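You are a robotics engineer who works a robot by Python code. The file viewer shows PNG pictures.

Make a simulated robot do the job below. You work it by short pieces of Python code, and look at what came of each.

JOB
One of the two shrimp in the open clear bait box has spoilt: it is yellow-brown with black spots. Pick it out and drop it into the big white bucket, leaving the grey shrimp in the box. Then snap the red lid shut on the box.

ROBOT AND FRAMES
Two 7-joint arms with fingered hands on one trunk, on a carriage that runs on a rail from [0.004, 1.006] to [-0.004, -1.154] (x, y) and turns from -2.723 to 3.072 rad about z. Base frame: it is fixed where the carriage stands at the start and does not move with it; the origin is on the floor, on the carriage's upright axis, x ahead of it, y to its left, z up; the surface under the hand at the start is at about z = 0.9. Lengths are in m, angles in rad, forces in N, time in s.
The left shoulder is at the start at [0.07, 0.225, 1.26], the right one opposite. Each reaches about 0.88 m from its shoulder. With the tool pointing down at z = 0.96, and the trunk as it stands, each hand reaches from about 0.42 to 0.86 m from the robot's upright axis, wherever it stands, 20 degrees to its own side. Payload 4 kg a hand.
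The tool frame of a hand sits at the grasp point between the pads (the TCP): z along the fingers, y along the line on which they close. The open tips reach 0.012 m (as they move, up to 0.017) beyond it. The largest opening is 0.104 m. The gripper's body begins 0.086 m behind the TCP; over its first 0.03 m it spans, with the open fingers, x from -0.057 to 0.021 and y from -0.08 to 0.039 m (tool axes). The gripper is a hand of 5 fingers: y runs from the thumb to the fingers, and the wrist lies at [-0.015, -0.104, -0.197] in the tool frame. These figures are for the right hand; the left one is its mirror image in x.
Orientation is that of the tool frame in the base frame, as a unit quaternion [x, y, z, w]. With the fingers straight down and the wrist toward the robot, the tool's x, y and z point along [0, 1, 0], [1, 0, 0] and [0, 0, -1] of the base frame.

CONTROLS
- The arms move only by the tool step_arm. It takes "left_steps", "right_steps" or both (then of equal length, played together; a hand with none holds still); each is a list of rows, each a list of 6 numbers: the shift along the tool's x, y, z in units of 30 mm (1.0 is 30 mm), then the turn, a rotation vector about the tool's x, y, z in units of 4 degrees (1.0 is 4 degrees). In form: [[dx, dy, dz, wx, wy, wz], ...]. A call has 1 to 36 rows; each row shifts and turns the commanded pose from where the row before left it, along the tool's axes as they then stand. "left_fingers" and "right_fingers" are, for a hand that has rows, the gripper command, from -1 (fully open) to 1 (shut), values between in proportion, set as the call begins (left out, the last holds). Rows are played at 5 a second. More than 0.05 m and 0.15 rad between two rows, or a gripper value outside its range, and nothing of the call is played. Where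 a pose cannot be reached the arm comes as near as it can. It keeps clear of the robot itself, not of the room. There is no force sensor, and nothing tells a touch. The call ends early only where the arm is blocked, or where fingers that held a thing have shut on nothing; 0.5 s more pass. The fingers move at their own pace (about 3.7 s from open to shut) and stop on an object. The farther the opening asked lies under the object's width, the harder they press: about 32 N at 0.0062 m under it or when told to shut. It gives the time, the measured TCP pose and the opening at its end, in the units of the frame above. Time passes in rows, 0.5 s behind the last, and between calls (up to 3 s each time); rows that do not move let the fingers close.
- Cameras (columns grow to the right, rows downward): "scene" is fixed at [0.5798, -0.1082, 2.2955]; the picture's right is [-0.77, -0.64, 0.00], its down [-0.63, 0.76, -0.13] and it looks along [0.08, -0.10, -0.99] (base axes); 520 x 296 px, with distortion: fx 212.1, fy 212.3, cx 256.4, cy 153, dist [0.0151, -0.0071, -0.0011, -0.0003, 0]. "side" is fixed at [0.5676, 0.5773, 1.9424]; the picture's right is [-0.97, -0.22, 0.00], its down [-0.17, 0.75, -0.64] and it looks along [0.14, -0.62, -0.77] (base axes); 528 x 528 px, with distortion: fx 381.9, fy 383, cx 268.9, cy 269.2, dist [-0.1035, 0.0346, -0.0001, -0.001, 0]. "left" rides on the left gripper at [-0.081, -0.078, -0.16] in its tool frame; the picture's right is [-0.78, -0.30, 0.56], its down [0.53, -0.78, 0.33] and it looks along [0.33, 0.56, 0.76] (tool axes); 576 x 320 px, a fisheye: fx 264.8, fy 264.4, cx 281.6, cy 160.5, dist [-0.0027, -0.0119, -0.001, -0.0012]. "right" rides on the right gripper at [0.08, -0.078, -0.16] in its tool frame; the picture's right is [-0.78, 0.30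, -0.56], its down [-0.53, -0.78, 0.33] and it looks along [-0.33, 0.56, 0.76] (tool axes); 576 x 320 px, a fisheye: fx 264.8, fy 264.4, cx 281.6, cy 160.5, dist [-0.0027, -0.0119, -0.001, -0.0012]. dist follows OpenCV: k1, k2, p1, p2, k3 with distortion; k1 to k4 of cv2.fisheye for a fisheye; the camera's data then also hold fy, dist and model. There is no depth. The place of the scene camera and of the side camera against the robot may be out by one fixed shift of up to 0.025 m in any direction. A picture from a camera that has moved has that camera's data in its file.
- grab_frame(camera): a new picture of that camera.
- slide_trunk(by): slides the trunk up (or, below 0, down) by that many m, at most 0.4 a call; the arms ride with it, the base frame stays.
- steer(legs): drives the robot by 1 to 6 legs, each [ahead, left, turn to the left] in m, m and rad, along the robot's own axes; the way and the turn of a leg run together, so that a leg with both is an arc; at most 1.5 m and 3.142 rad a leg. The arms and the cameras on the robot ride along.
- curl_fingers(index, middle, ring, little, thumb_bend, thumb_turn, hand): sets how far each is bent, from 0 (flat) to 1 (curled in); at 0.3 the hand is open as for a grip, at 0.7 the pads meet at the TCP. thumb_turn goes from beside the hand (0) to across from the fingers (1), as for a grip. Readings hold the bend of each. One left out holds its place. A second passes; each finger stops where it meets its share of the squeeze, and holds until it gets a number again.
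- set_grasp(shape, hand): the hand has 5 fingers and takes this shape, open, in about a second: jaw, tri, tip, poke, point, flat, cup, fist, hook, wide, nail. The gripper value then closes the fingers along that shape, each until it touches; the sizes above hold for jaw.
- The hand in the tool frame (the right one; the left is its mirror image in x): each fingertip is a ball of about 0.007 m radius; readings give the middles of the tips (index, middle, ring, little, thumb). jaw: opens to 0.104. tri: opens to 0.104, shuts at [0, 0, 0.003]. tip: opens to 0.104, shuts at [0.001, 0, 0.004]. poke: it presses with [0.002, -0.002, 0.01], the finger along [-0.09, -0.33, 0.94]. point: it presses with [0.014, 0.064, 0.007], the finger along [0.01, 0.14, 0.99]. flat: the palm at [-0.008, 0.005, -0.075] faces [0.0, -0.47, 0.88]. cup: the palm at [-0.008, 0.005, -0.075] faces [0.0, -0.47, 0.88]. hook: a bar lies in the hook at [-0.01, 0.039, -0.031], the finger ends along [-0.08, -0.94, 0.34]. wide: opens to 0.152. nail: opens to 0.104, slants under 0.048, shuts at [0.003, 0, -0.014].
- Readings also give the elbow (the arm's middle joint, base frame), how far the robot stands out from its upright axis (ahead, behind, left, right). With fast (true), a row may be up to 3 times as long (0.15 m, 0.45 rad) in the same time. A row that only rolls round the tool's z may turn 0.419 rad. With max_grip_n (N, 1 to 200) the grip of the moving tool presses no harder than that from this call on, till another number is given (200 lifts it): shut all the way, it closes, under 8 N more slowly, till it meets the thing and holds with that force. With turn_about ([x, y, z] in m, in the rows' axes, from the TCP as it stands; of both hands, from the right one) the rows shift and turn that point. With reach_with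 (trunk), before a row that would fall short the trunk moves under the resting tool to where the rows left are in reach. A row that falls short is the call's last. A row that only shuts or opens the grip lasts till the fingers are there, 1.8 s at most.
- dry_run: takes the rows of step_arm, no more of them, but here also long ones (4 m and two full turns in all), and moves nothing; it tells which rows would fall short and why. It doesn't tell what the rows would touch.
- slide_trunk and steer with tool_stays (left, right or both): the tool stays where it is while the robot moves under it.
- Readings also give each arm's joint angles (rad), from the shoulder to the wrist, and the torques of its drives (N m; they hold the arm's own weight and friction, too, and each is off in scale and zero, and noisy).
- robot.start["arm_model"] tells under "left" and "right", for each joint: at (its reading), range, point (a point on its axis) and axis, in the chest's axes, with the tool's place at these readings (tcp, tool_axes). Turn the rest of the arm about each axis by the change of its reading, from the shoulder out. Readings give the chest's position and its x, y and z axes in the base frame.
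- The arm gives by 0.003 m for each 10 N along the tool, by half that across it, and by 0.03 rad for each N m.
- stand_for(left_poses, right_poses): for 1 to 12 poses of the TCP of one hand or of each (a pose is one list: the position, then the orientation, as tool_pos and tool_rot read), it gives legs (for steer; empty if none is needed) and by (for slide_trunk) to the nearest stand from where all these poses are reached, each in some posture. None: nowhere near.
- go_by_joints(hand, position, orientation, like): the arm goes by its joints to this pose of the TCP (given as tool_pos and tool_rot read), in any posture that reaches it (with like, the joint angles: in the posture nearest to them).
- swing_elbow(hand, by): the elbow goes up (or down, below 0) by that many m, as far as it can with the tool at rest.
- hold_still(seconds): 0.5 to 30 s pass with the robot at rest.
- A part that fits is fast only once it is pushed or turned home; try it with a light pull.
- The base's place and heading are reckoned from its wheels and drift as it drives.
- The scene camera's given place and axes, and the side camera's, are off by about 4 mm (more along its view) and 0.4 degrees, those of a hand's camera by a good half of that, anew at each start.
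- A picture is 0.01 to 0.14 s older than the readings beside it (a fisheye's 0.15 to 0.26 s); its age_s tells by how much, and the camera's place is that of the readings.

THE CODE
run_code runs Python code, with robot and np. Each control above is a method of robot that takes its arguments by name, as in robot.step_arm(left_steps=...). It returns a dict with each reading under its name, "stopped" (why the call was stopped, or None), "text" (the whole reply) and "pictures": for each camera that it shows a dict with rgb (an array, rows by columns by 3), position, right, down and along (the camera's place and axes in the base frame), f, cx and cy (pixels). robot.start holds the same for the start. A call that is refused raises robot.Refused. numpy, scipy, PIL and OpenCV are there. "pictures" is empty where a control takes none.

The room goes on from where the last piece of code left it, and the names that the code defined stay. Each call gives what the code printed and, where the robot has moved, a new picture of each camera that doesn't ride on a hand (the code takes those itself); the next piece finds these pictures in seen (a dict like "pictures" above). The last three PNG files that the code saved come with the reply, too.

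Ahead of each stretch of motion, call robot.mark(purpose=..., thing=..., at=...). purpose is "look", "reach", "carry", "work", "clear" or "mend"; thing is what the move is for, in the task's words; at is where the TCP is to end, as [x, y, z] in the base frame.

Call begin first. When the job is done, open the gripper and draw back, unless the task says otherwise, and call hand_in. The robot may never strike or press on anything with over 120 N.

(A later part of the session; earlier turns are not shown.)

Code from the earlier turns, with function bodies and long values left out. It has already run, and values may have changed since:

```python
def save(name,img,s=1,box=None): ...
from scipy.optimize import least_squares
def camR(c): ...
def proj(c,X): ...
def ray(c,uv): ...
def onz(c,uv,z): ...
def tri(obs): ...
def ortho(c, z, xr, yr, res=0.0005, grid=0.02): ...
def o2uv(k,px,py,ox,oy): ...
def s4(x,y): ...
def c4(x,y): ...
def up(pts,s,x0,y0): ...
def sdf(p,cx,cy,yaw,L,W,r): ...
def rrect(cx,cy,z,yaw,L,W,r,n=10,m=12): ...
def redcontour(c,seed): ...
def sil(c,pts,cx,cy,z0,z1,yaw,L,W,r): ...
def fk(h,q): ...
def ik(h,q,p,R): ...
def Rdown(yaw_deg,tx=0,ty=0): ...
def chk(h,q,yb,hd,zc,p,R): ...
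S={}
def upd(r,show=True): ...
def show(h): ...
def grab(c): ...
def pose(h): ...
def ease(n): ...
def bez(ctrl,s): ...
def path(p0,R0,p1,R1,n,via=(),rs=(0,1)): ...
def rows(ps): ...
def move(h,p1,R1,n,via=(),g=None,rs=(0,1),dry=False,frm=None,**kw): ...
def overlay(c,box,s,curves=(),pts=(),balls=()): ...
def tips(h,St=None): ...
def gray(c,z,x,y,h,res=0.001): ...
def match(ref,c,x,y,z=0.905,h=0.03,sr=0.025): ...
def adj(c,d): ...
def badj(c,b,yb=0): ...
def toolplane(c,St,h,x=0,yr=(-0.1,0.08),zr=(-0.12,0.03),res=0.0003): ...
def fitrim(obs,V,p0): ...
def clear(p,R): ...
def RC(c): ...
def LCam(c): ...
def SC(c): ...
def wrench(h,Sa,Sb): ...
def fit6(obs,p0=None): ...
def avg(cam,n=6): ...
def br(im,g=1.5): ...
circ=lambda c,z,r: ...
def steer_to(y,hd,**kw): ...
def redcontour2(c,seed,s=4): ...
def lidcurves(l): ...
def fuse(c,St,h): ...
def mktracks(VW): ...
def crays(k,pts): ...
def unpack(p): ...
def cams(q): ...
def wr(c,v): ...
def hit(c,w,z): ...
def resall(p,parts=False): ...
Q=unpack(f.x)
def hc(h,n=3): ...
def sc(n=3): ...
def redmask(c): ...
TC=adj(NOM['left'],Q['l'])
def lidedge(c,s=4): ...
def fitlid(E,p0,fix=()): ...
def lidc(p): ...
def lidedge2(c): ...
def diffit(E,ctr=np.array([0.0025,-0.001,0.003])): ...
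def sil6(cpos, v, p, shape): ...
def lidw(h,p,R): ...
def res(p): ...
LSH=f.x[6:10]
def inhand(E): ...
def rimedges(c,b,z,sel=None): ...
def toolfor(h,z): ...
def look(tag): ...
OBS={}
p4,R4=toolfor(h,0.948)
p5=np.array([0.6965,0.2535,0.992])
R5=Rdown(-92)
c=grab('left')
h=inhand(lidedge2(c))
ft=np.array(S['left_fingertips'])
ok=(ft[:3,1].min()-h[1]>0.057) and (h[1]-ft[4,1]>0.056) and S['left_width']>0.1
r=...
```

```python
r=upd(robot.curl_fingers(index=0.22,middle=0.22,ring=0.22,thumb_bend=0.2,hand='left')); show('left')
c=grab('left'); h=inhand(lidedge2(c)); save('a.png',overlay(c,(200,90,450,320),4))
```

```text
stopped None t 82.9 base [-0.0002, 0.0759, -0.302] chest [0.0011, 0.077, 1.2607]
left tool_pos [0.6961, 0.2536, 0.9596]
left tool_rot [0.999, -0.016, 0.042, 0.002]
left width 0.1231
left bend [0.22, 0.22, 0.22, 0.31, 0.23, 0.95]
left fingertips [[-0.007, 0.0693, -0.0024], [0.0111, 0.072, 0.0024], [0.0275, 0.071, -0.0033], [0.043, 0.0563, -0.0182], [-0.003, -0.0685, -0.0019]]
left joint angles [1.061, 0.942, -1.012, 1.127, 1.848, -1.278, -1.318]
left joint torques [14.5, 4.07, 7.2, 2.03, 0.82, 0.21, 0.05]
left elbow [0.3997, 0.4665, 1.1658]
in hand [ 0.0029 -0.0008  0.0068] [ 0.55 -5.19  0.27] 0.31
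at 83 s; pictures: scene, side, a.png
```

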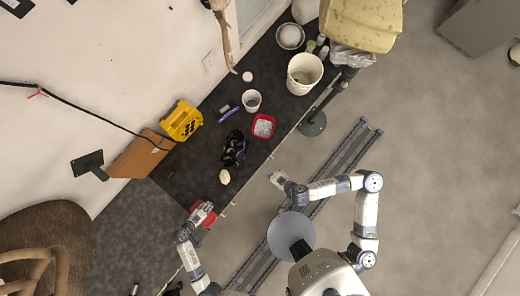

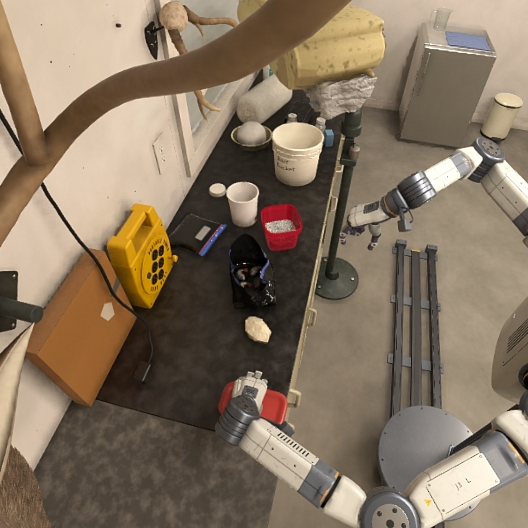

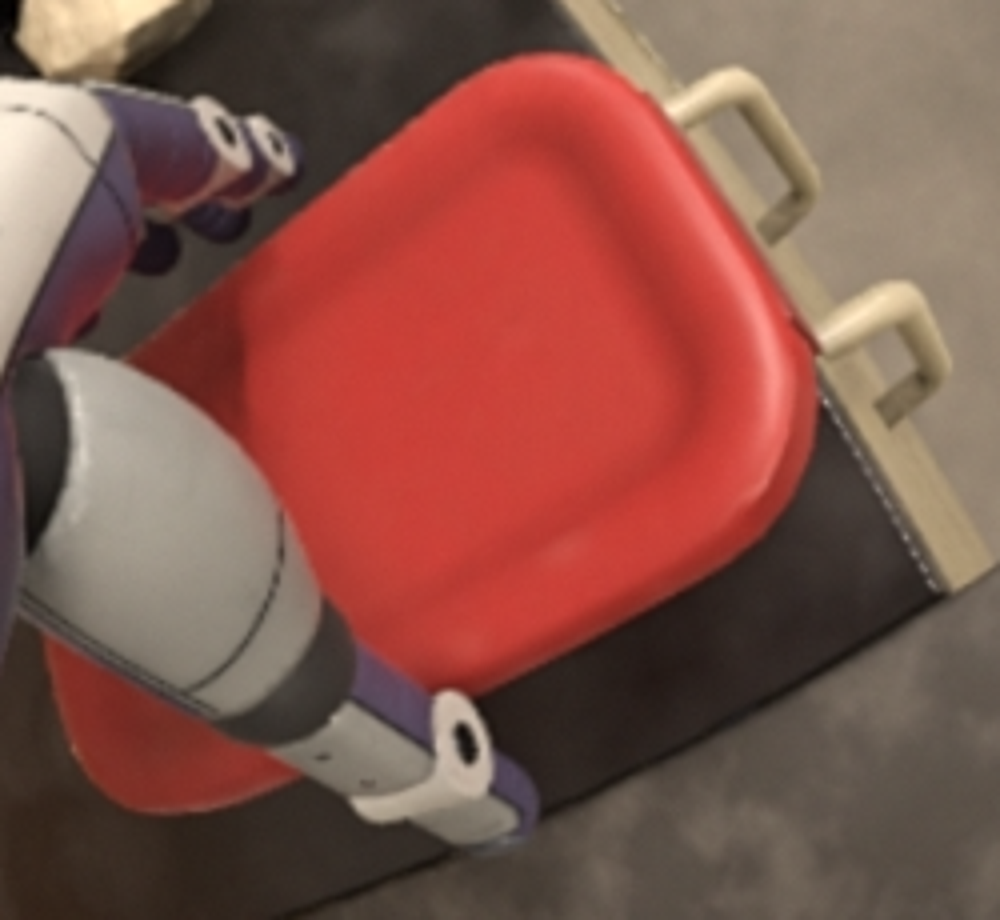

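```python
Rrest=grab('right'); Drest=grab('side')
robot.mark(purpose='reach',thing='red lid',at=[0.6965,0.2535,0.982])
r=move('left',p5,R5,4,frm=(np.array([0.6956,0.253,0.9588]),pose('left')[1]))
p6=np.array([0.6965,0.2535,0.984])
r=move('left',p6,R5,10,frm=(p5,R5),g=0.2,max_grip_n=200)
show('left'); Sfree=dict(S)
def look1(tag):
    Lc=adj(fuse(grab('left'),S,'left'),Q['l']); Rc_=adj(fuse(grab('right'),S,'right'),Q['r']); Dc=adj(grab('side'),Q['s']); p,R=pose('left'); pt=Lc['position']-R@TC['position']
    OBS[tag]=dict(L=Lc,R=Rc_,D=Dc,S=dict(S),pt=pt)
    save('a.png',overlay(Lc,(200,90,450,320),4,balls=[(t,.007) for t in tips('left')]))
    save('b.png',br(np.hstack([overlay(Rrest,(15,0,115,80),7),overlay(Rc_,(15,0,115,80),7)]),1.4))
look1(20)
```

```text
stopped None t 84.2 base [-0.0001, 0.0759, -0.302] chest [0.0002, 0.0782, 1.2588]
err [0.0011 0.0013 0.0008] [-0.   -0.11 -0.29] w 0.1213
stopped None t 87.8 base [-0.0001, 0.0759, -0.302] chest [0.0002, 0.0782, 1.2588]
err [-0.0004 -0.0004 -0.0001] [-0.   -0.11 -0.29] w 0.0417
left tool_pos [0.6961, 0.2531, 0.9839]
left tool_rot [1.0, -0.02, 0.001, 0.0]
left width 0.0417
left bend [0.54, 0.54, 0.54, 0.54, 0.53, 1.0]
left fingertips [[-0.0062, 0.0285, 0.0038], [0.0115, 0.0275, 0.0041], [0.0268, 0.0297, -0.0002], [0.043, 0.031, -0.0119], [0.0001, -0.0289, 0.0029]]
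left joint angles [1.152, 0.906, -1.051, 1.042, 1.876, -1.396, -1.292]
left joint torques [14.6, 3.78, 7.16, 2.3, 0.9, 0.2, 0.04]
left elbow [0.4114, 0.4528, 1.175]
at 88 s; pictures: scene, side, a.png, b.png
```

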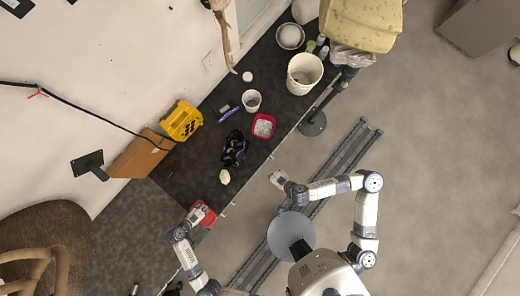

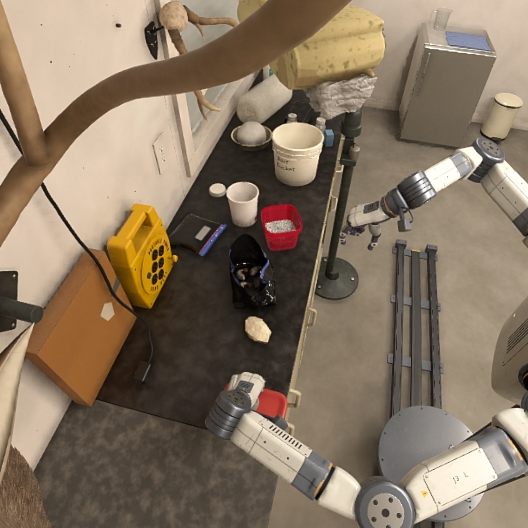

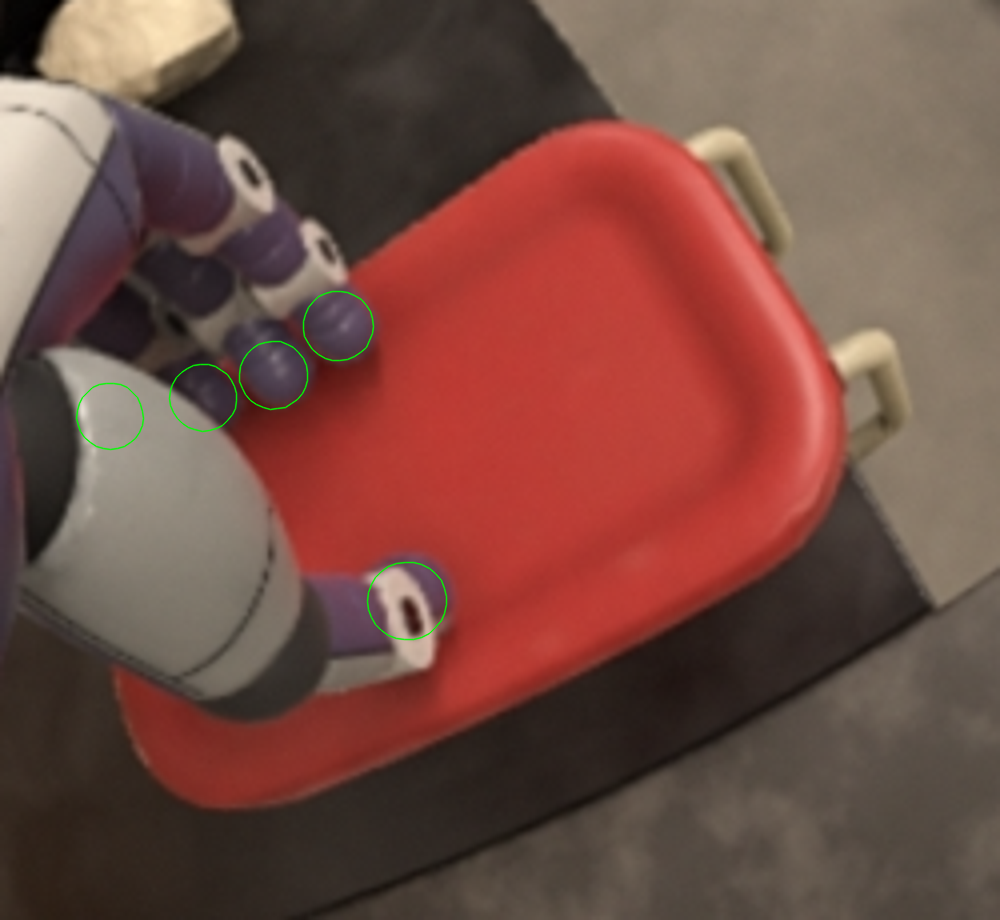

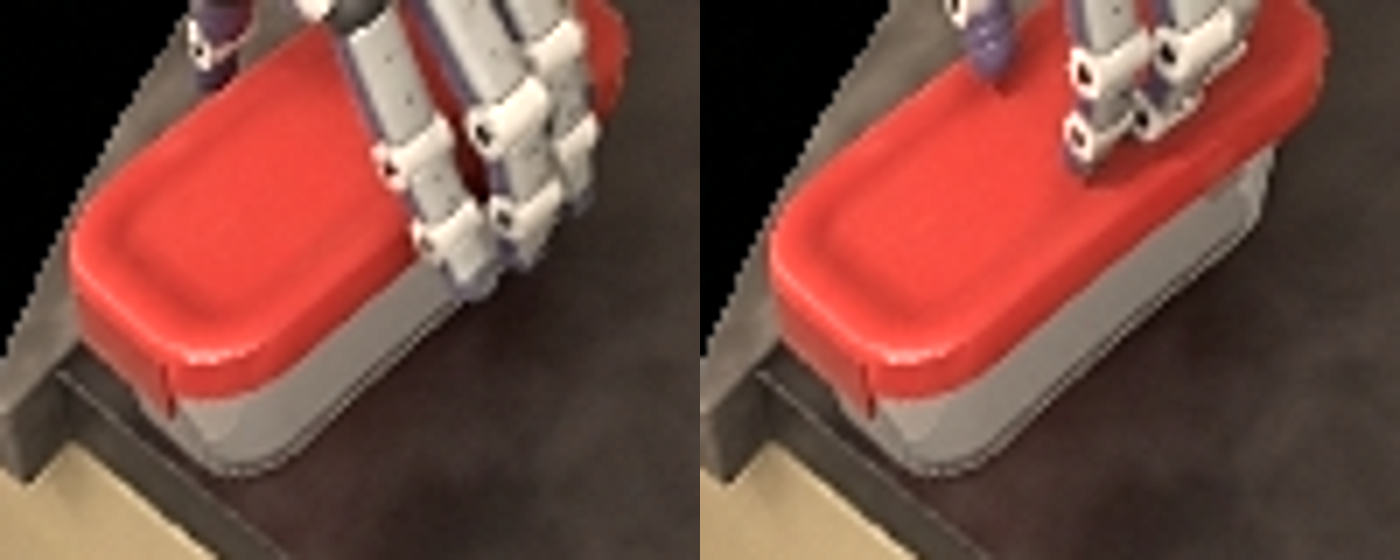

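```python
robot.mark(purpose='work',thing='red lid',at=[0.6965,0.2535,0.973])
def force(h,Sa,Sb):
    pp,RR,pts,ax=fk(h,Sb[h+'_joint angles']); J=np.cross(ax,pp-pts); dt=np.array(Sb[h+'_joint torques'])-Sa[h+'_joint torques']
    return (np.array(Sb['chest axes']).T@np.linalg.lstsq(J,-dt,rcond=None)[0]).round(1)
def lidworld(c):
    E=lidedge2(c); v=np.array([ray(c,u) for u in E[::5]]); x=np.array([0.6992,0.254,0.95,0.001,0.001,-0.036]); bd=np.array([.012]*3+[.1]*3)
    v=v[abs(sil6(c['position'],v,x,LSH))<0.007]
    f=least_squares(lambda p:sil6(c['position'],v,p,LSH)/0.0004,x,loss='cauchy',x_scale=bd,bounds=(x-bd,x+bd))
    print('lid',f.x[:3].round(4),np.degrees(f.x[3:]).round(2),np.median(abs(f.fun)).round(2)); return f.x
lidworld(OBS[20]['L'])
p7=p6+[0,0,-0.021]
r=move('left',p7,R5,7,frm=(p6,R5)); show('left'); print(force('left',Sfree,S))
look1(21); lidworld(OBS[21]['L'])
```

```text
lid [0.6972 0.2536 0.9511] [ 0.45  0.34 -1.88] 0.42
stopped None t 89.6 base [-0.0002, 0.0759, -0.302] chest [-0.0036, 0.0772, 1.2581]
err [ 0.0008 -0.0016  0.0151] [-0.24 -0.45 -0.29] w 0.0425
left tool_pos [0.6973, 0.2519, 0.9781]
left tool_rot [1.0, -0.02, 0.004, 0.002]
left width 0.0425
left bend [0.55, 0.54, 0.54, 0.54, 0.53, 1.0]
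left fingertips [[-0.0057, 0.0271, 0.0048], [0.0115, 0.0275, 0.0041], [0.0268, 0.0297, -0.0002], [0.043, 0.031, -0.0119], [-0.0004, -0.0289, 0.0019]]
left joint angles [1.14, 0.894, -1.044, 1.023, 1.871, -1.386, -1.309]
left joint torques [4.67, 0.44, -0.29, 0.16, -1.05, -0.03, -0.16]
left elbow [0.4156, 0.4522, 1.1755]
[-2.1  2.9 21. ]
lid [0.6993 0.2535 0.9519] [ 0.5   0.33 -2.06] 0.39
at 90 s; pictures: scene, side, a.png, b.png
```

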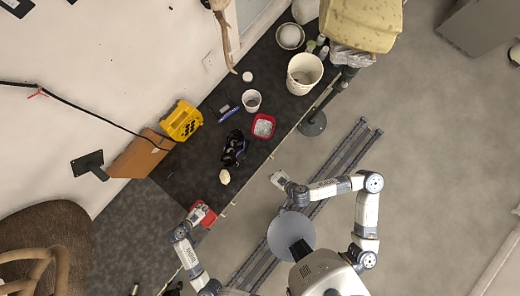

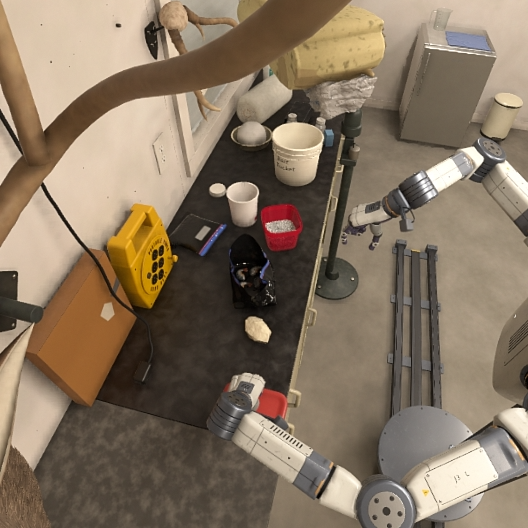

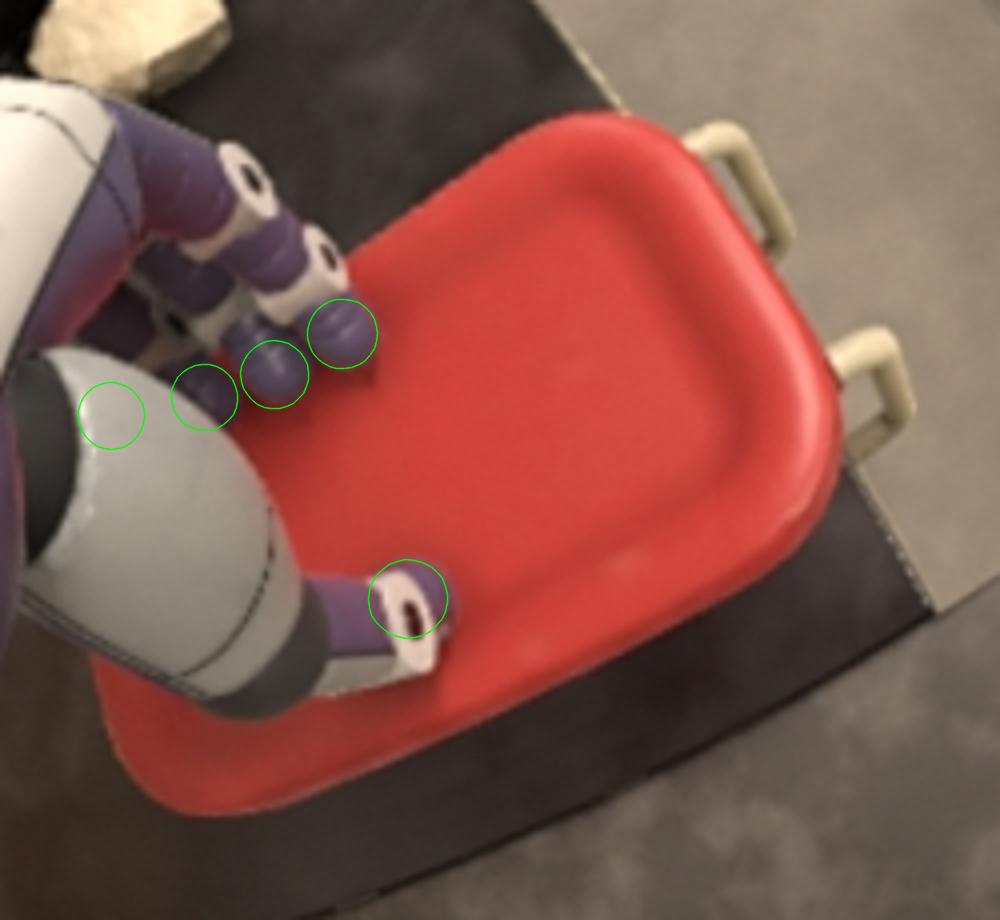

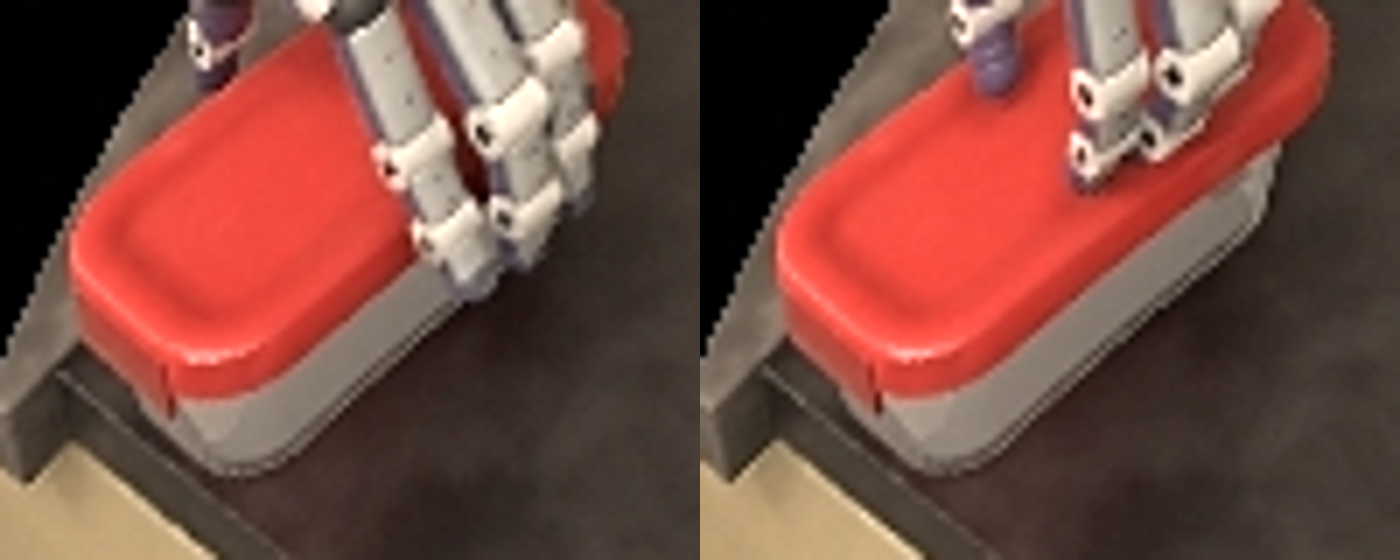

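```python
p8=p7+[0,0,-0.014]
r=move('left',p8,R5,5,frm=(p7,R5)); show('left'); print(force('left',Sfree,S))
look1(22); lidworld(OBS[22]['L'])
```

```text
stopped None t 90.9 base [-0.0002, 0.0759, -0.302] chest [-0.0064, 0.0768, 1.2594]
err [ 0.001  -0.002   0.0287] [ 0.1  -1.03 -0.29] w 0.0432
left tool_pos [0.6975, 0.2515, 0.9777]
left tool_rot [1.0, -0.02, 0.009, -0.001]
left width 0.0432
left bend [0.55, 0.55, 0.54, 0.54, 0.53, 1.0]
left fingertips [[-0.0064, 0.0276, 0.003], [0.0107, 0.0268, 0.0039], [0.0268, 0.0297, -0.0002], [0.043, 0.031, -0.0119], [0.0002, -0.03, 0.0026]]
left joint angles [1.138, 0.883, -1.042, 1.009, 1.862, -1.384, -1.318]
left joint torques [-6.44, -2.14, -6.2, -2.03, -2.58, 0.2, -0.46]
left elbow [0.4113, 0.4467, 1.1712]
[-4.4  5.  42. ]
lid [0.6989 0.2531 0.9519] [-0.13 -0.1  -1.94] 0.38
at 91 s; pictures: scene, side, a.png, b.png
```

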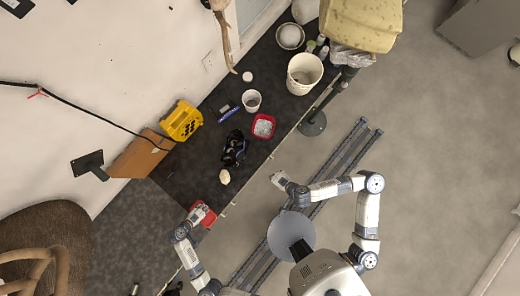

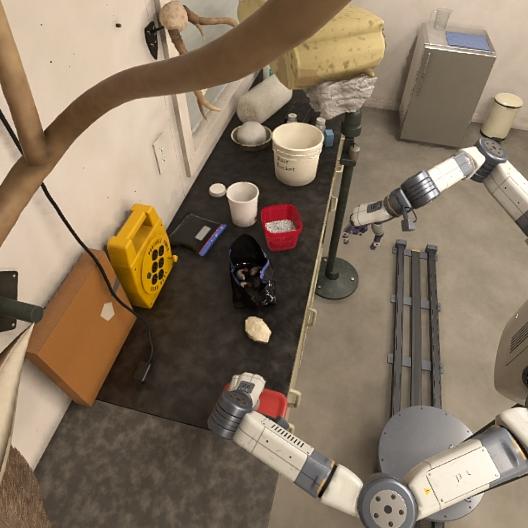

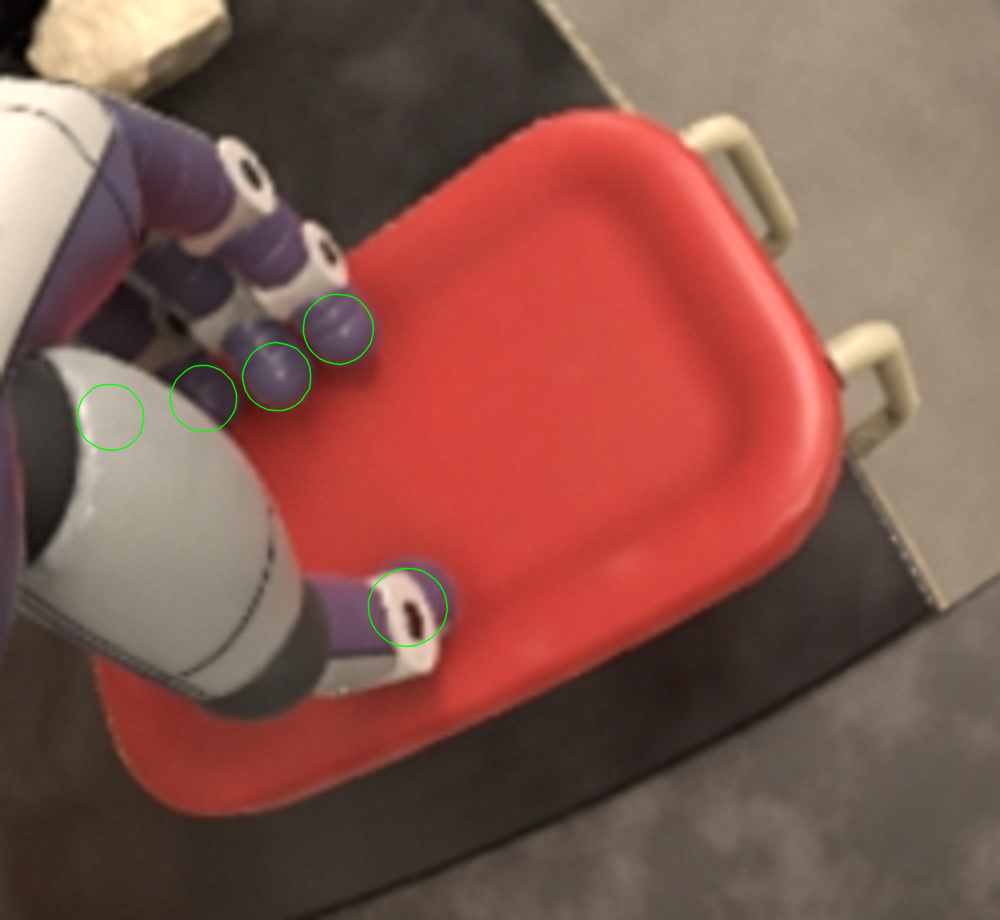

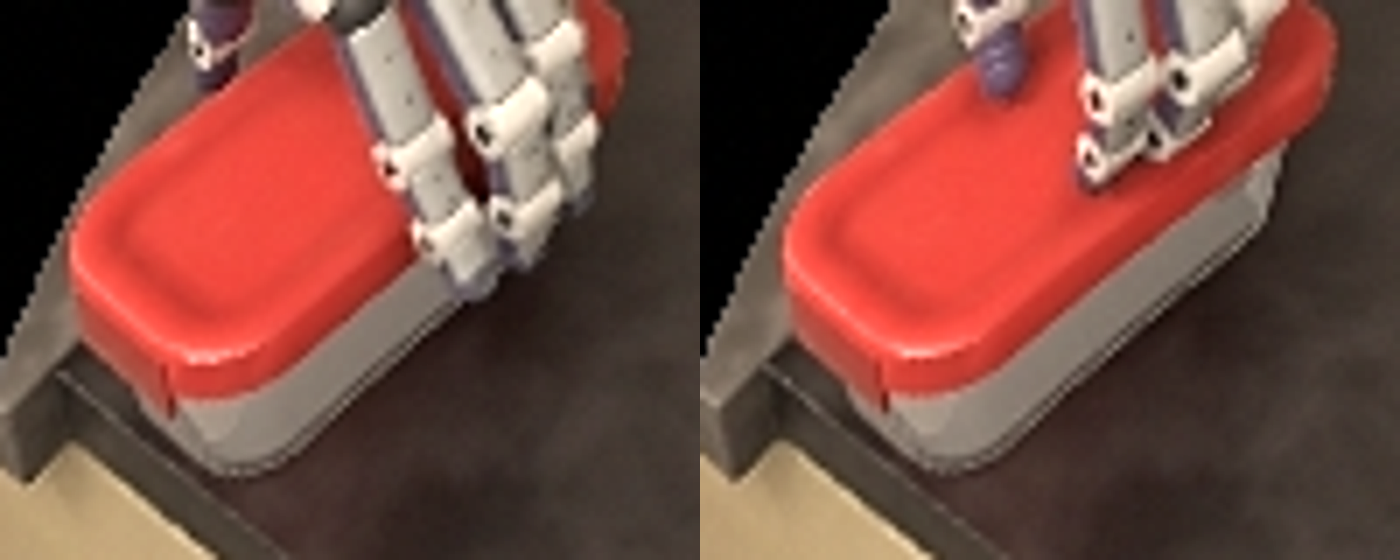

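```python
p9=np.array([0.6962,0.2525,0.989])
robot.mark(purpose='reach',thing='red lid',at=[0.6962,0.2525,0.963])
r=move('left',p9,R5,6,frm=(p8,R5),max_grip_n=12); show('left')
r=upd(robot.curl_fingers(index=0.23,middle=0.23,ring=0.23,little=0.27,thumb_bend=0.22,hand='left')); show('left')
look1(23); lw=lidworld(OBS[23]['L'])
```

```text
stopped None t 93.2 base [-0.0002, 0.0759, -0.302] chest [0.001, 0.0778, 1.2604]
err [ 0.0015 -0.0001 -0.0011] [-0.12 -0.23 -0.29] w 0.0402
left tool_pos [0.6977, 0.2524, 0.9879]
left tool_rot [1.0, -0.02, 0.002, 0.001]
left width 0.0402
left bend [0.54, 0.54, 0.54, 0.54, 0.55, 1.0]
left fingertips [[-0.0063, 0.028, 0.0037], [0.0109, 0.0272, 0.0037], [0.0268, 0.0297, -0.0002], [0.043, 0.031, -0.0119], [0.0002, -0.0285, 0.0029]]
left joint angles [1.15, 0.902, -1.025, 1.045, 1.861, -1.414, -1.283]
left joint torques [14.51, 3.4, 6.92, 2.14, 0.86, 0.24, -0.01]
left elbow [0.4072, 0.4544, 1.1778]
stopped None t 94.5 base [-0.0002, 0.0759, -0.302] chest [0.0009, 0.0778, 1.2604]
left tool_pos [0.6976, 0.2524, 0.9877]
left tool_rot [1.0, -0.02, 0.002, 0.001]
left width 0.1051
left bend [0.34, 0.33, 0.33, 0.43, 0.3, 1.0]
left fingertips [[-0.0067, 0.0542, 0.0022], [0.0113, 0.0547, 0.006], [0.0276, 0.0553, 0.0003], [0.0422, 0.0473, -0.0158], [0.0066, -0.0648, -0.0004]]
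left joint angles [1.15, 0.902, -1.025, 1.045, 1.861, -1.414, -1.283]
left joint torques [14.9, 2.92, 6.92, 1.99, 0.87, 0.1, 0.0]
left elbow [0.4072, 0.4544, 1.1778]
lid [0.6987 0.2529 0.9519] [ 0.25  0.17 -1.78] 0.33
at 95 s; pictures: scene, side, a.png, b.png
```

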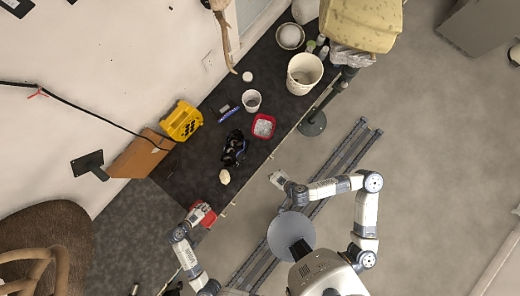

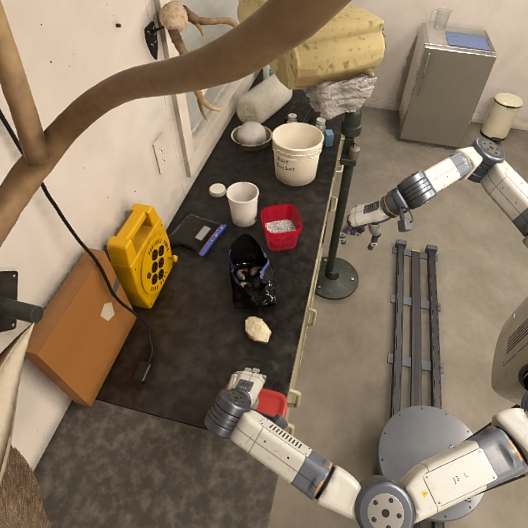

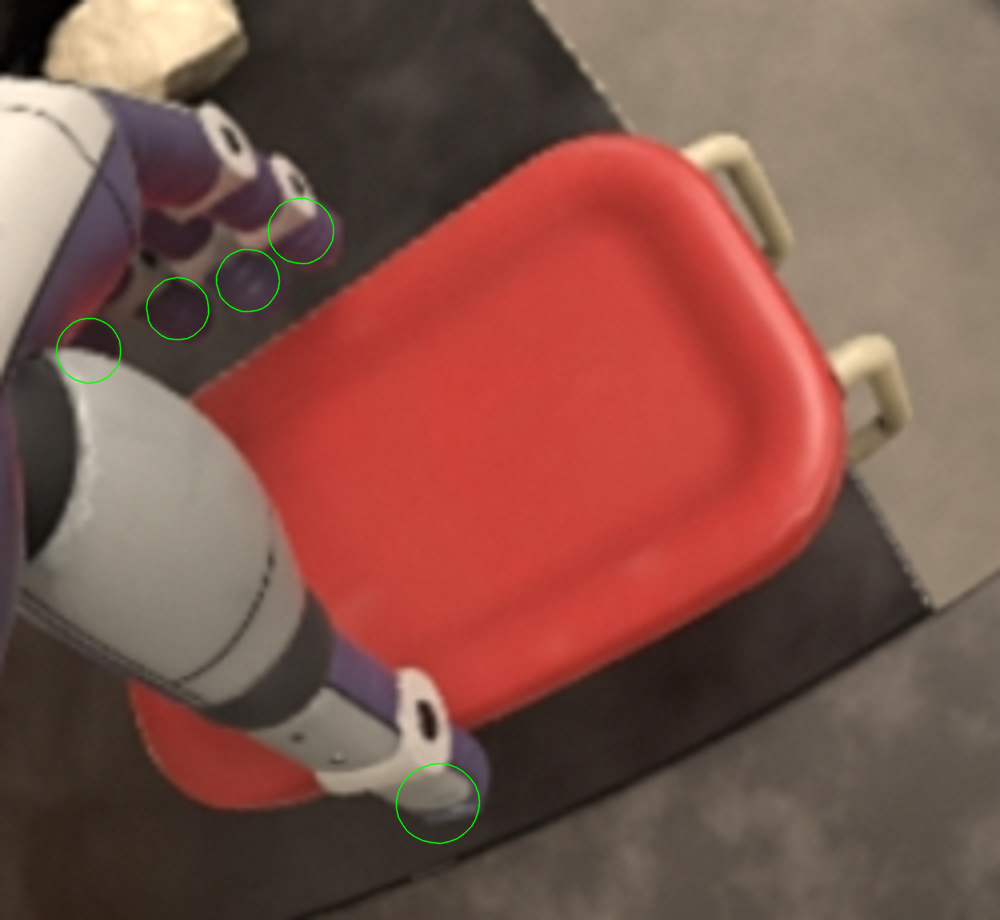

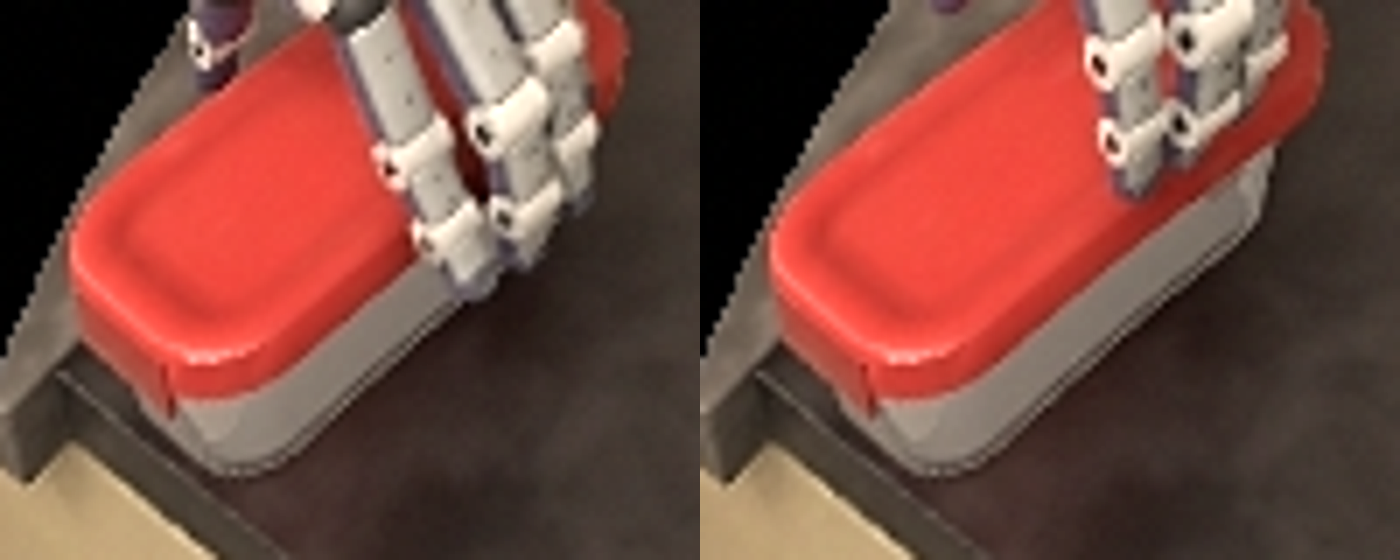

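```python
Rb=grab('right'); Db=grab('side'); Lb=grab('left')
save('a.png',overlay(Lb,(200,90,450,320),4))
```

```text
at 95 s; pictures: a.png
```

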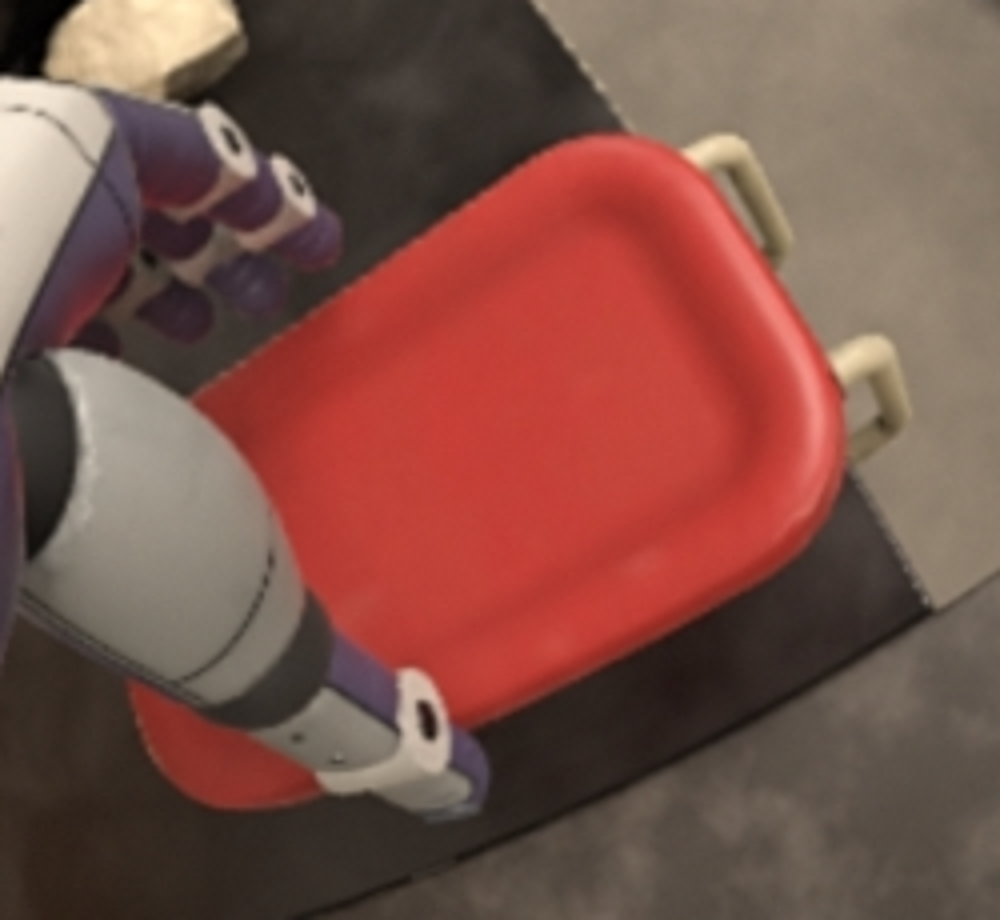

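```python
r=upd(robot.curl_fingers(index=0.24,middle=0.24,ring=0.24,little=0.27,thumb_bend=0.24,hand='left')); show('left')
ft=np.array(S['left_fingertips'])
p10=np.array([0.6962,0.2527,0.9632])
if ft[:3,1].min()>0.061 and ft[4,1]<-0.062:
    r=move('left',p10,R5,4,frm=((p9+S['left_tool_pos'])/2,R5)); show('left')
    look1(24); lidworld(OBS[24]['L'])
```

```text
stopped None t 95.9 base [-0.0002, 0.0759, -0.302] chest [0.0009, 0.0778, 1.2604]
left tool_pos [0.6976, 0.2523, 0.9876]
left tool_rot [1.0, -0.02, 0.002, 0.001]
left width 0.1127
left bend [0.26, 0.24, 0.24, 0.38, 0.25, 1.0]
left fingertips [[-0.0067, 0.0647, -0.0004], [0.0106, 0.0693, 0.0033], [0.0284, 0.0689, -0.003], [0.0432, 0.0517, -0.0174], [0.0066, -0.0615, 0.0002]]
left joint angles [1.15, 0.902, -1.025, 1.045, 1.861, -1.414, -1.283]
left joint torques [14.94, 3.0, 6.93, 2.08, 0.89, 0.16, 0.0]
left elbow [0.4072, 0.4544, 1.1778]
at 96 s; pictures: scene, side
```

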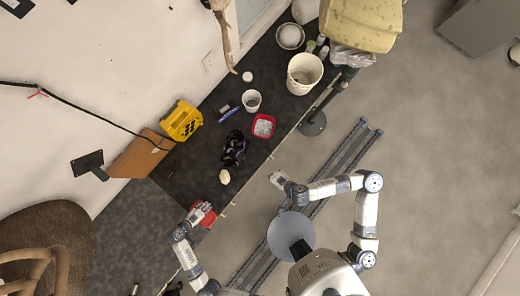

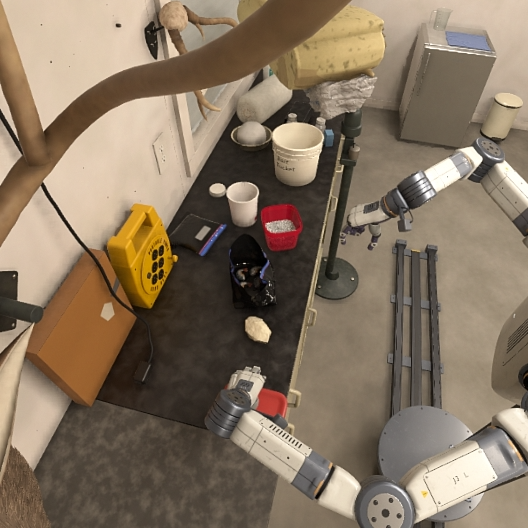

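```python
p10=np.array([0.6955,0.2545,0.9625])
r=move('left',p10,R5,4,frm=((p9+S['left_tool_pos'])/2,R5)); show('left')
if abs(S['left_tool_pos'][2]-p10[2])<0.0025:
    r=upd(robot.curl_fingers(index=0.41,middle=0.40,ring=0.39,thumb_bend=0.42,hand='left')); show('left')
look1(24); lidworld(OBS[24]['L'])
```

```text
stopped None t 97.1 base [-0.0002, 0.0759, -0.302] chest [0.0006, 0.0779, 1.2603]
err [-0.0003 -0.0005  0.0007] [-0.12 -0.23 -0.29] w 0.1149
left tool_pos [0.6952, 0.254, 0.9632]
left tool_rot [1.0, -0.02, 0.002, 0.001]
left width 0.1149
left bend [0.25, 0.24, 0.24, 0.38, 0.24, 1.0]
left fingertips [[-0.0067, 0.0647, -0.0004], [0.0106, 0.0693, 0.0033], [0.0284, 0.0689, -0.003], [0.0432, 0.0517, -0.0174], [0.0058, -0.0635, -0.0013]]
left joint angles [1.121, 0.899, -1.058, 1.026, 1.881, -1.365, -1.325]
left joint torques [14.51, 3.01, 7.17, 2.31, 0.81, 0.21, 0.03]
left elbow [0.4062, 0.4531, 1.1723]
stopped None t 98.4 base [-0.0002, 0.0759, -0.302] chest [0.0005, 0.0779, 1.2603]
left tool_pos [0.695, 0.254, 0.9634]
left tool_rot [1.0, -0.02, 0.002, 0.001]
left width 0.0985
left bend [0.27, 0.32, 0.33, 0.38, 0.4, 0.96]
left fingertips [[-0.0071, 0.0628, 0.001], [0.0123, 0.0563, 0.0051], [0.0277, 0.0551, 0.0009], [0.0432, 0.0517, -0.0174], [-0.0036, -0.0511, 0.0023]]
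left joint angles [1.121, 0.899, -1.058, 1.026, 1.881, -1.367, -1.323]
left joint torques [15.32, 3.18, 6.89, 1.98, 0.89, 0.06, 0.05]
left elbow [0.4062, 0.4531, 1.1723]
lid [0.6961 0.2508 0.952 ] [-0.31 -0.15  2.09] 0.5
at 99 s; pictures: scene, side, a.png, b.png
```

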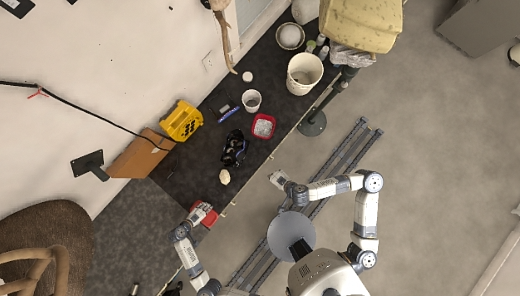

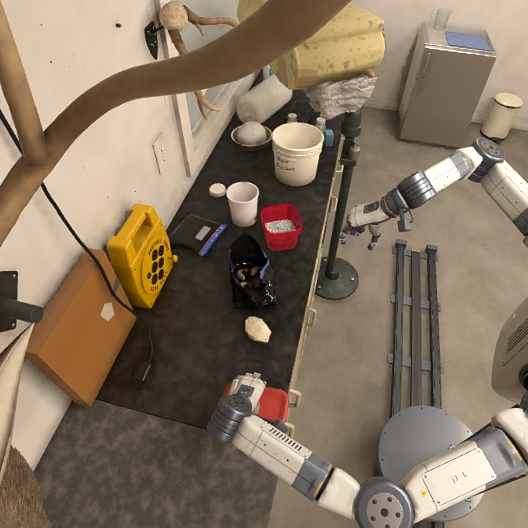

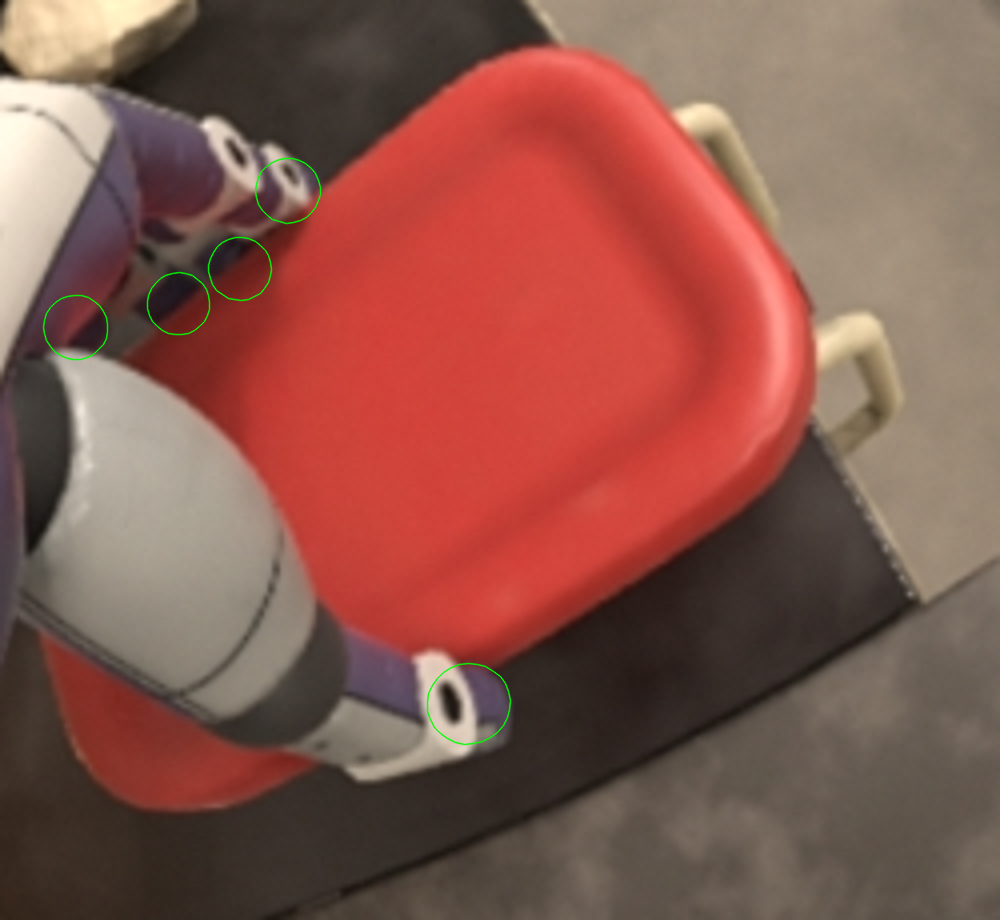

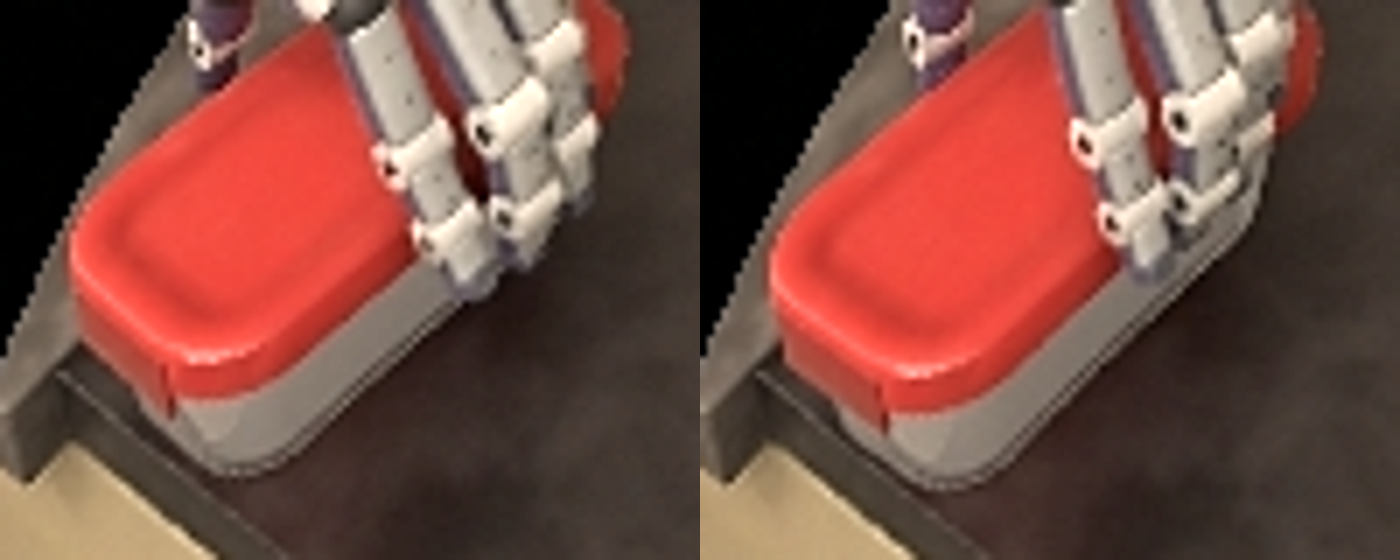

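```python
p11=p10+[0.002,0,0.012]
robot.mark(purpose='work',thing='red lid',at=p11.tolist())
r=move('left',p11,R5,4,frm=(p10,R5)); show('left')
look1(25)
def lidworld2(c,x):
    E=lidedge2(c); v=np.array([ray(c,u) for u in E[::5]]); x=np.array(x); bd=np.array([.015]*3+[.2]*3)
    v=v[abs(sil6(c['position'],v,x,LSH))<0.012]
    f=least_squares(lambda p:sil6(c['position'],v,p,LSH)/0.0004,x,loss='soft_l1',x_scale=bd,bounds=(x-bd,x+bd))
    print('lid',f.x[:3].round(4),np.degrees(f.x[3:]).round(2),np.median(abs(f.fun)).round(2)); return f.x
lw=lidworld2(OBS[25]['L'],[0.698,0.251,0.96,0.001,0.001,0.02])
save('b.png',br(np.hstack([overlay(OBS[24]['R'],(15,0,115,80),7),overlay(OBS[25]['R'],(15,0,115,80),7)]),1.4))
```

```text
stopped None t 99.8 base [-0.0002, 0.0759, -0.302] chest [0.0008, 0.078, 1.2603]
err [-0.0009  0.0008 -0.0005] [-0.12 -0.23 -0.29] w 0.0984
left tool_pos [0.6966, 0.2553, 0.974]
left tool_rot [1.0, -0.02, 0.002, 0.001]
left width 0.0984
left bend [0.26, 0.31, 0.33, 0.38, 0.46, 0.96]
left fingertips [[-0.0059, 0.0635, 0.0007], [0.0121, 0.0582, 0.0051], [0.0281, 0.0566, 0.0004], [0.0432, 0.0517, -0.0174], [-0.0041, -0.0499, 0.0031]]
left joint angles [1.14, 0.897, -1.052, 1.023, 1.876, -1.388, -1.312]
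left joint torques [15.96, 3.0, 7.43, 2.38, 0.95, 0.19, 0.06]
left elbow [0.411, 0.4517, 1.1774]
lid [0.6972 0.2493 0.9631] [-1.2  -1.09  3.29] 0.47
at 100 s; pictures: scene, side, a.png, b.png
```

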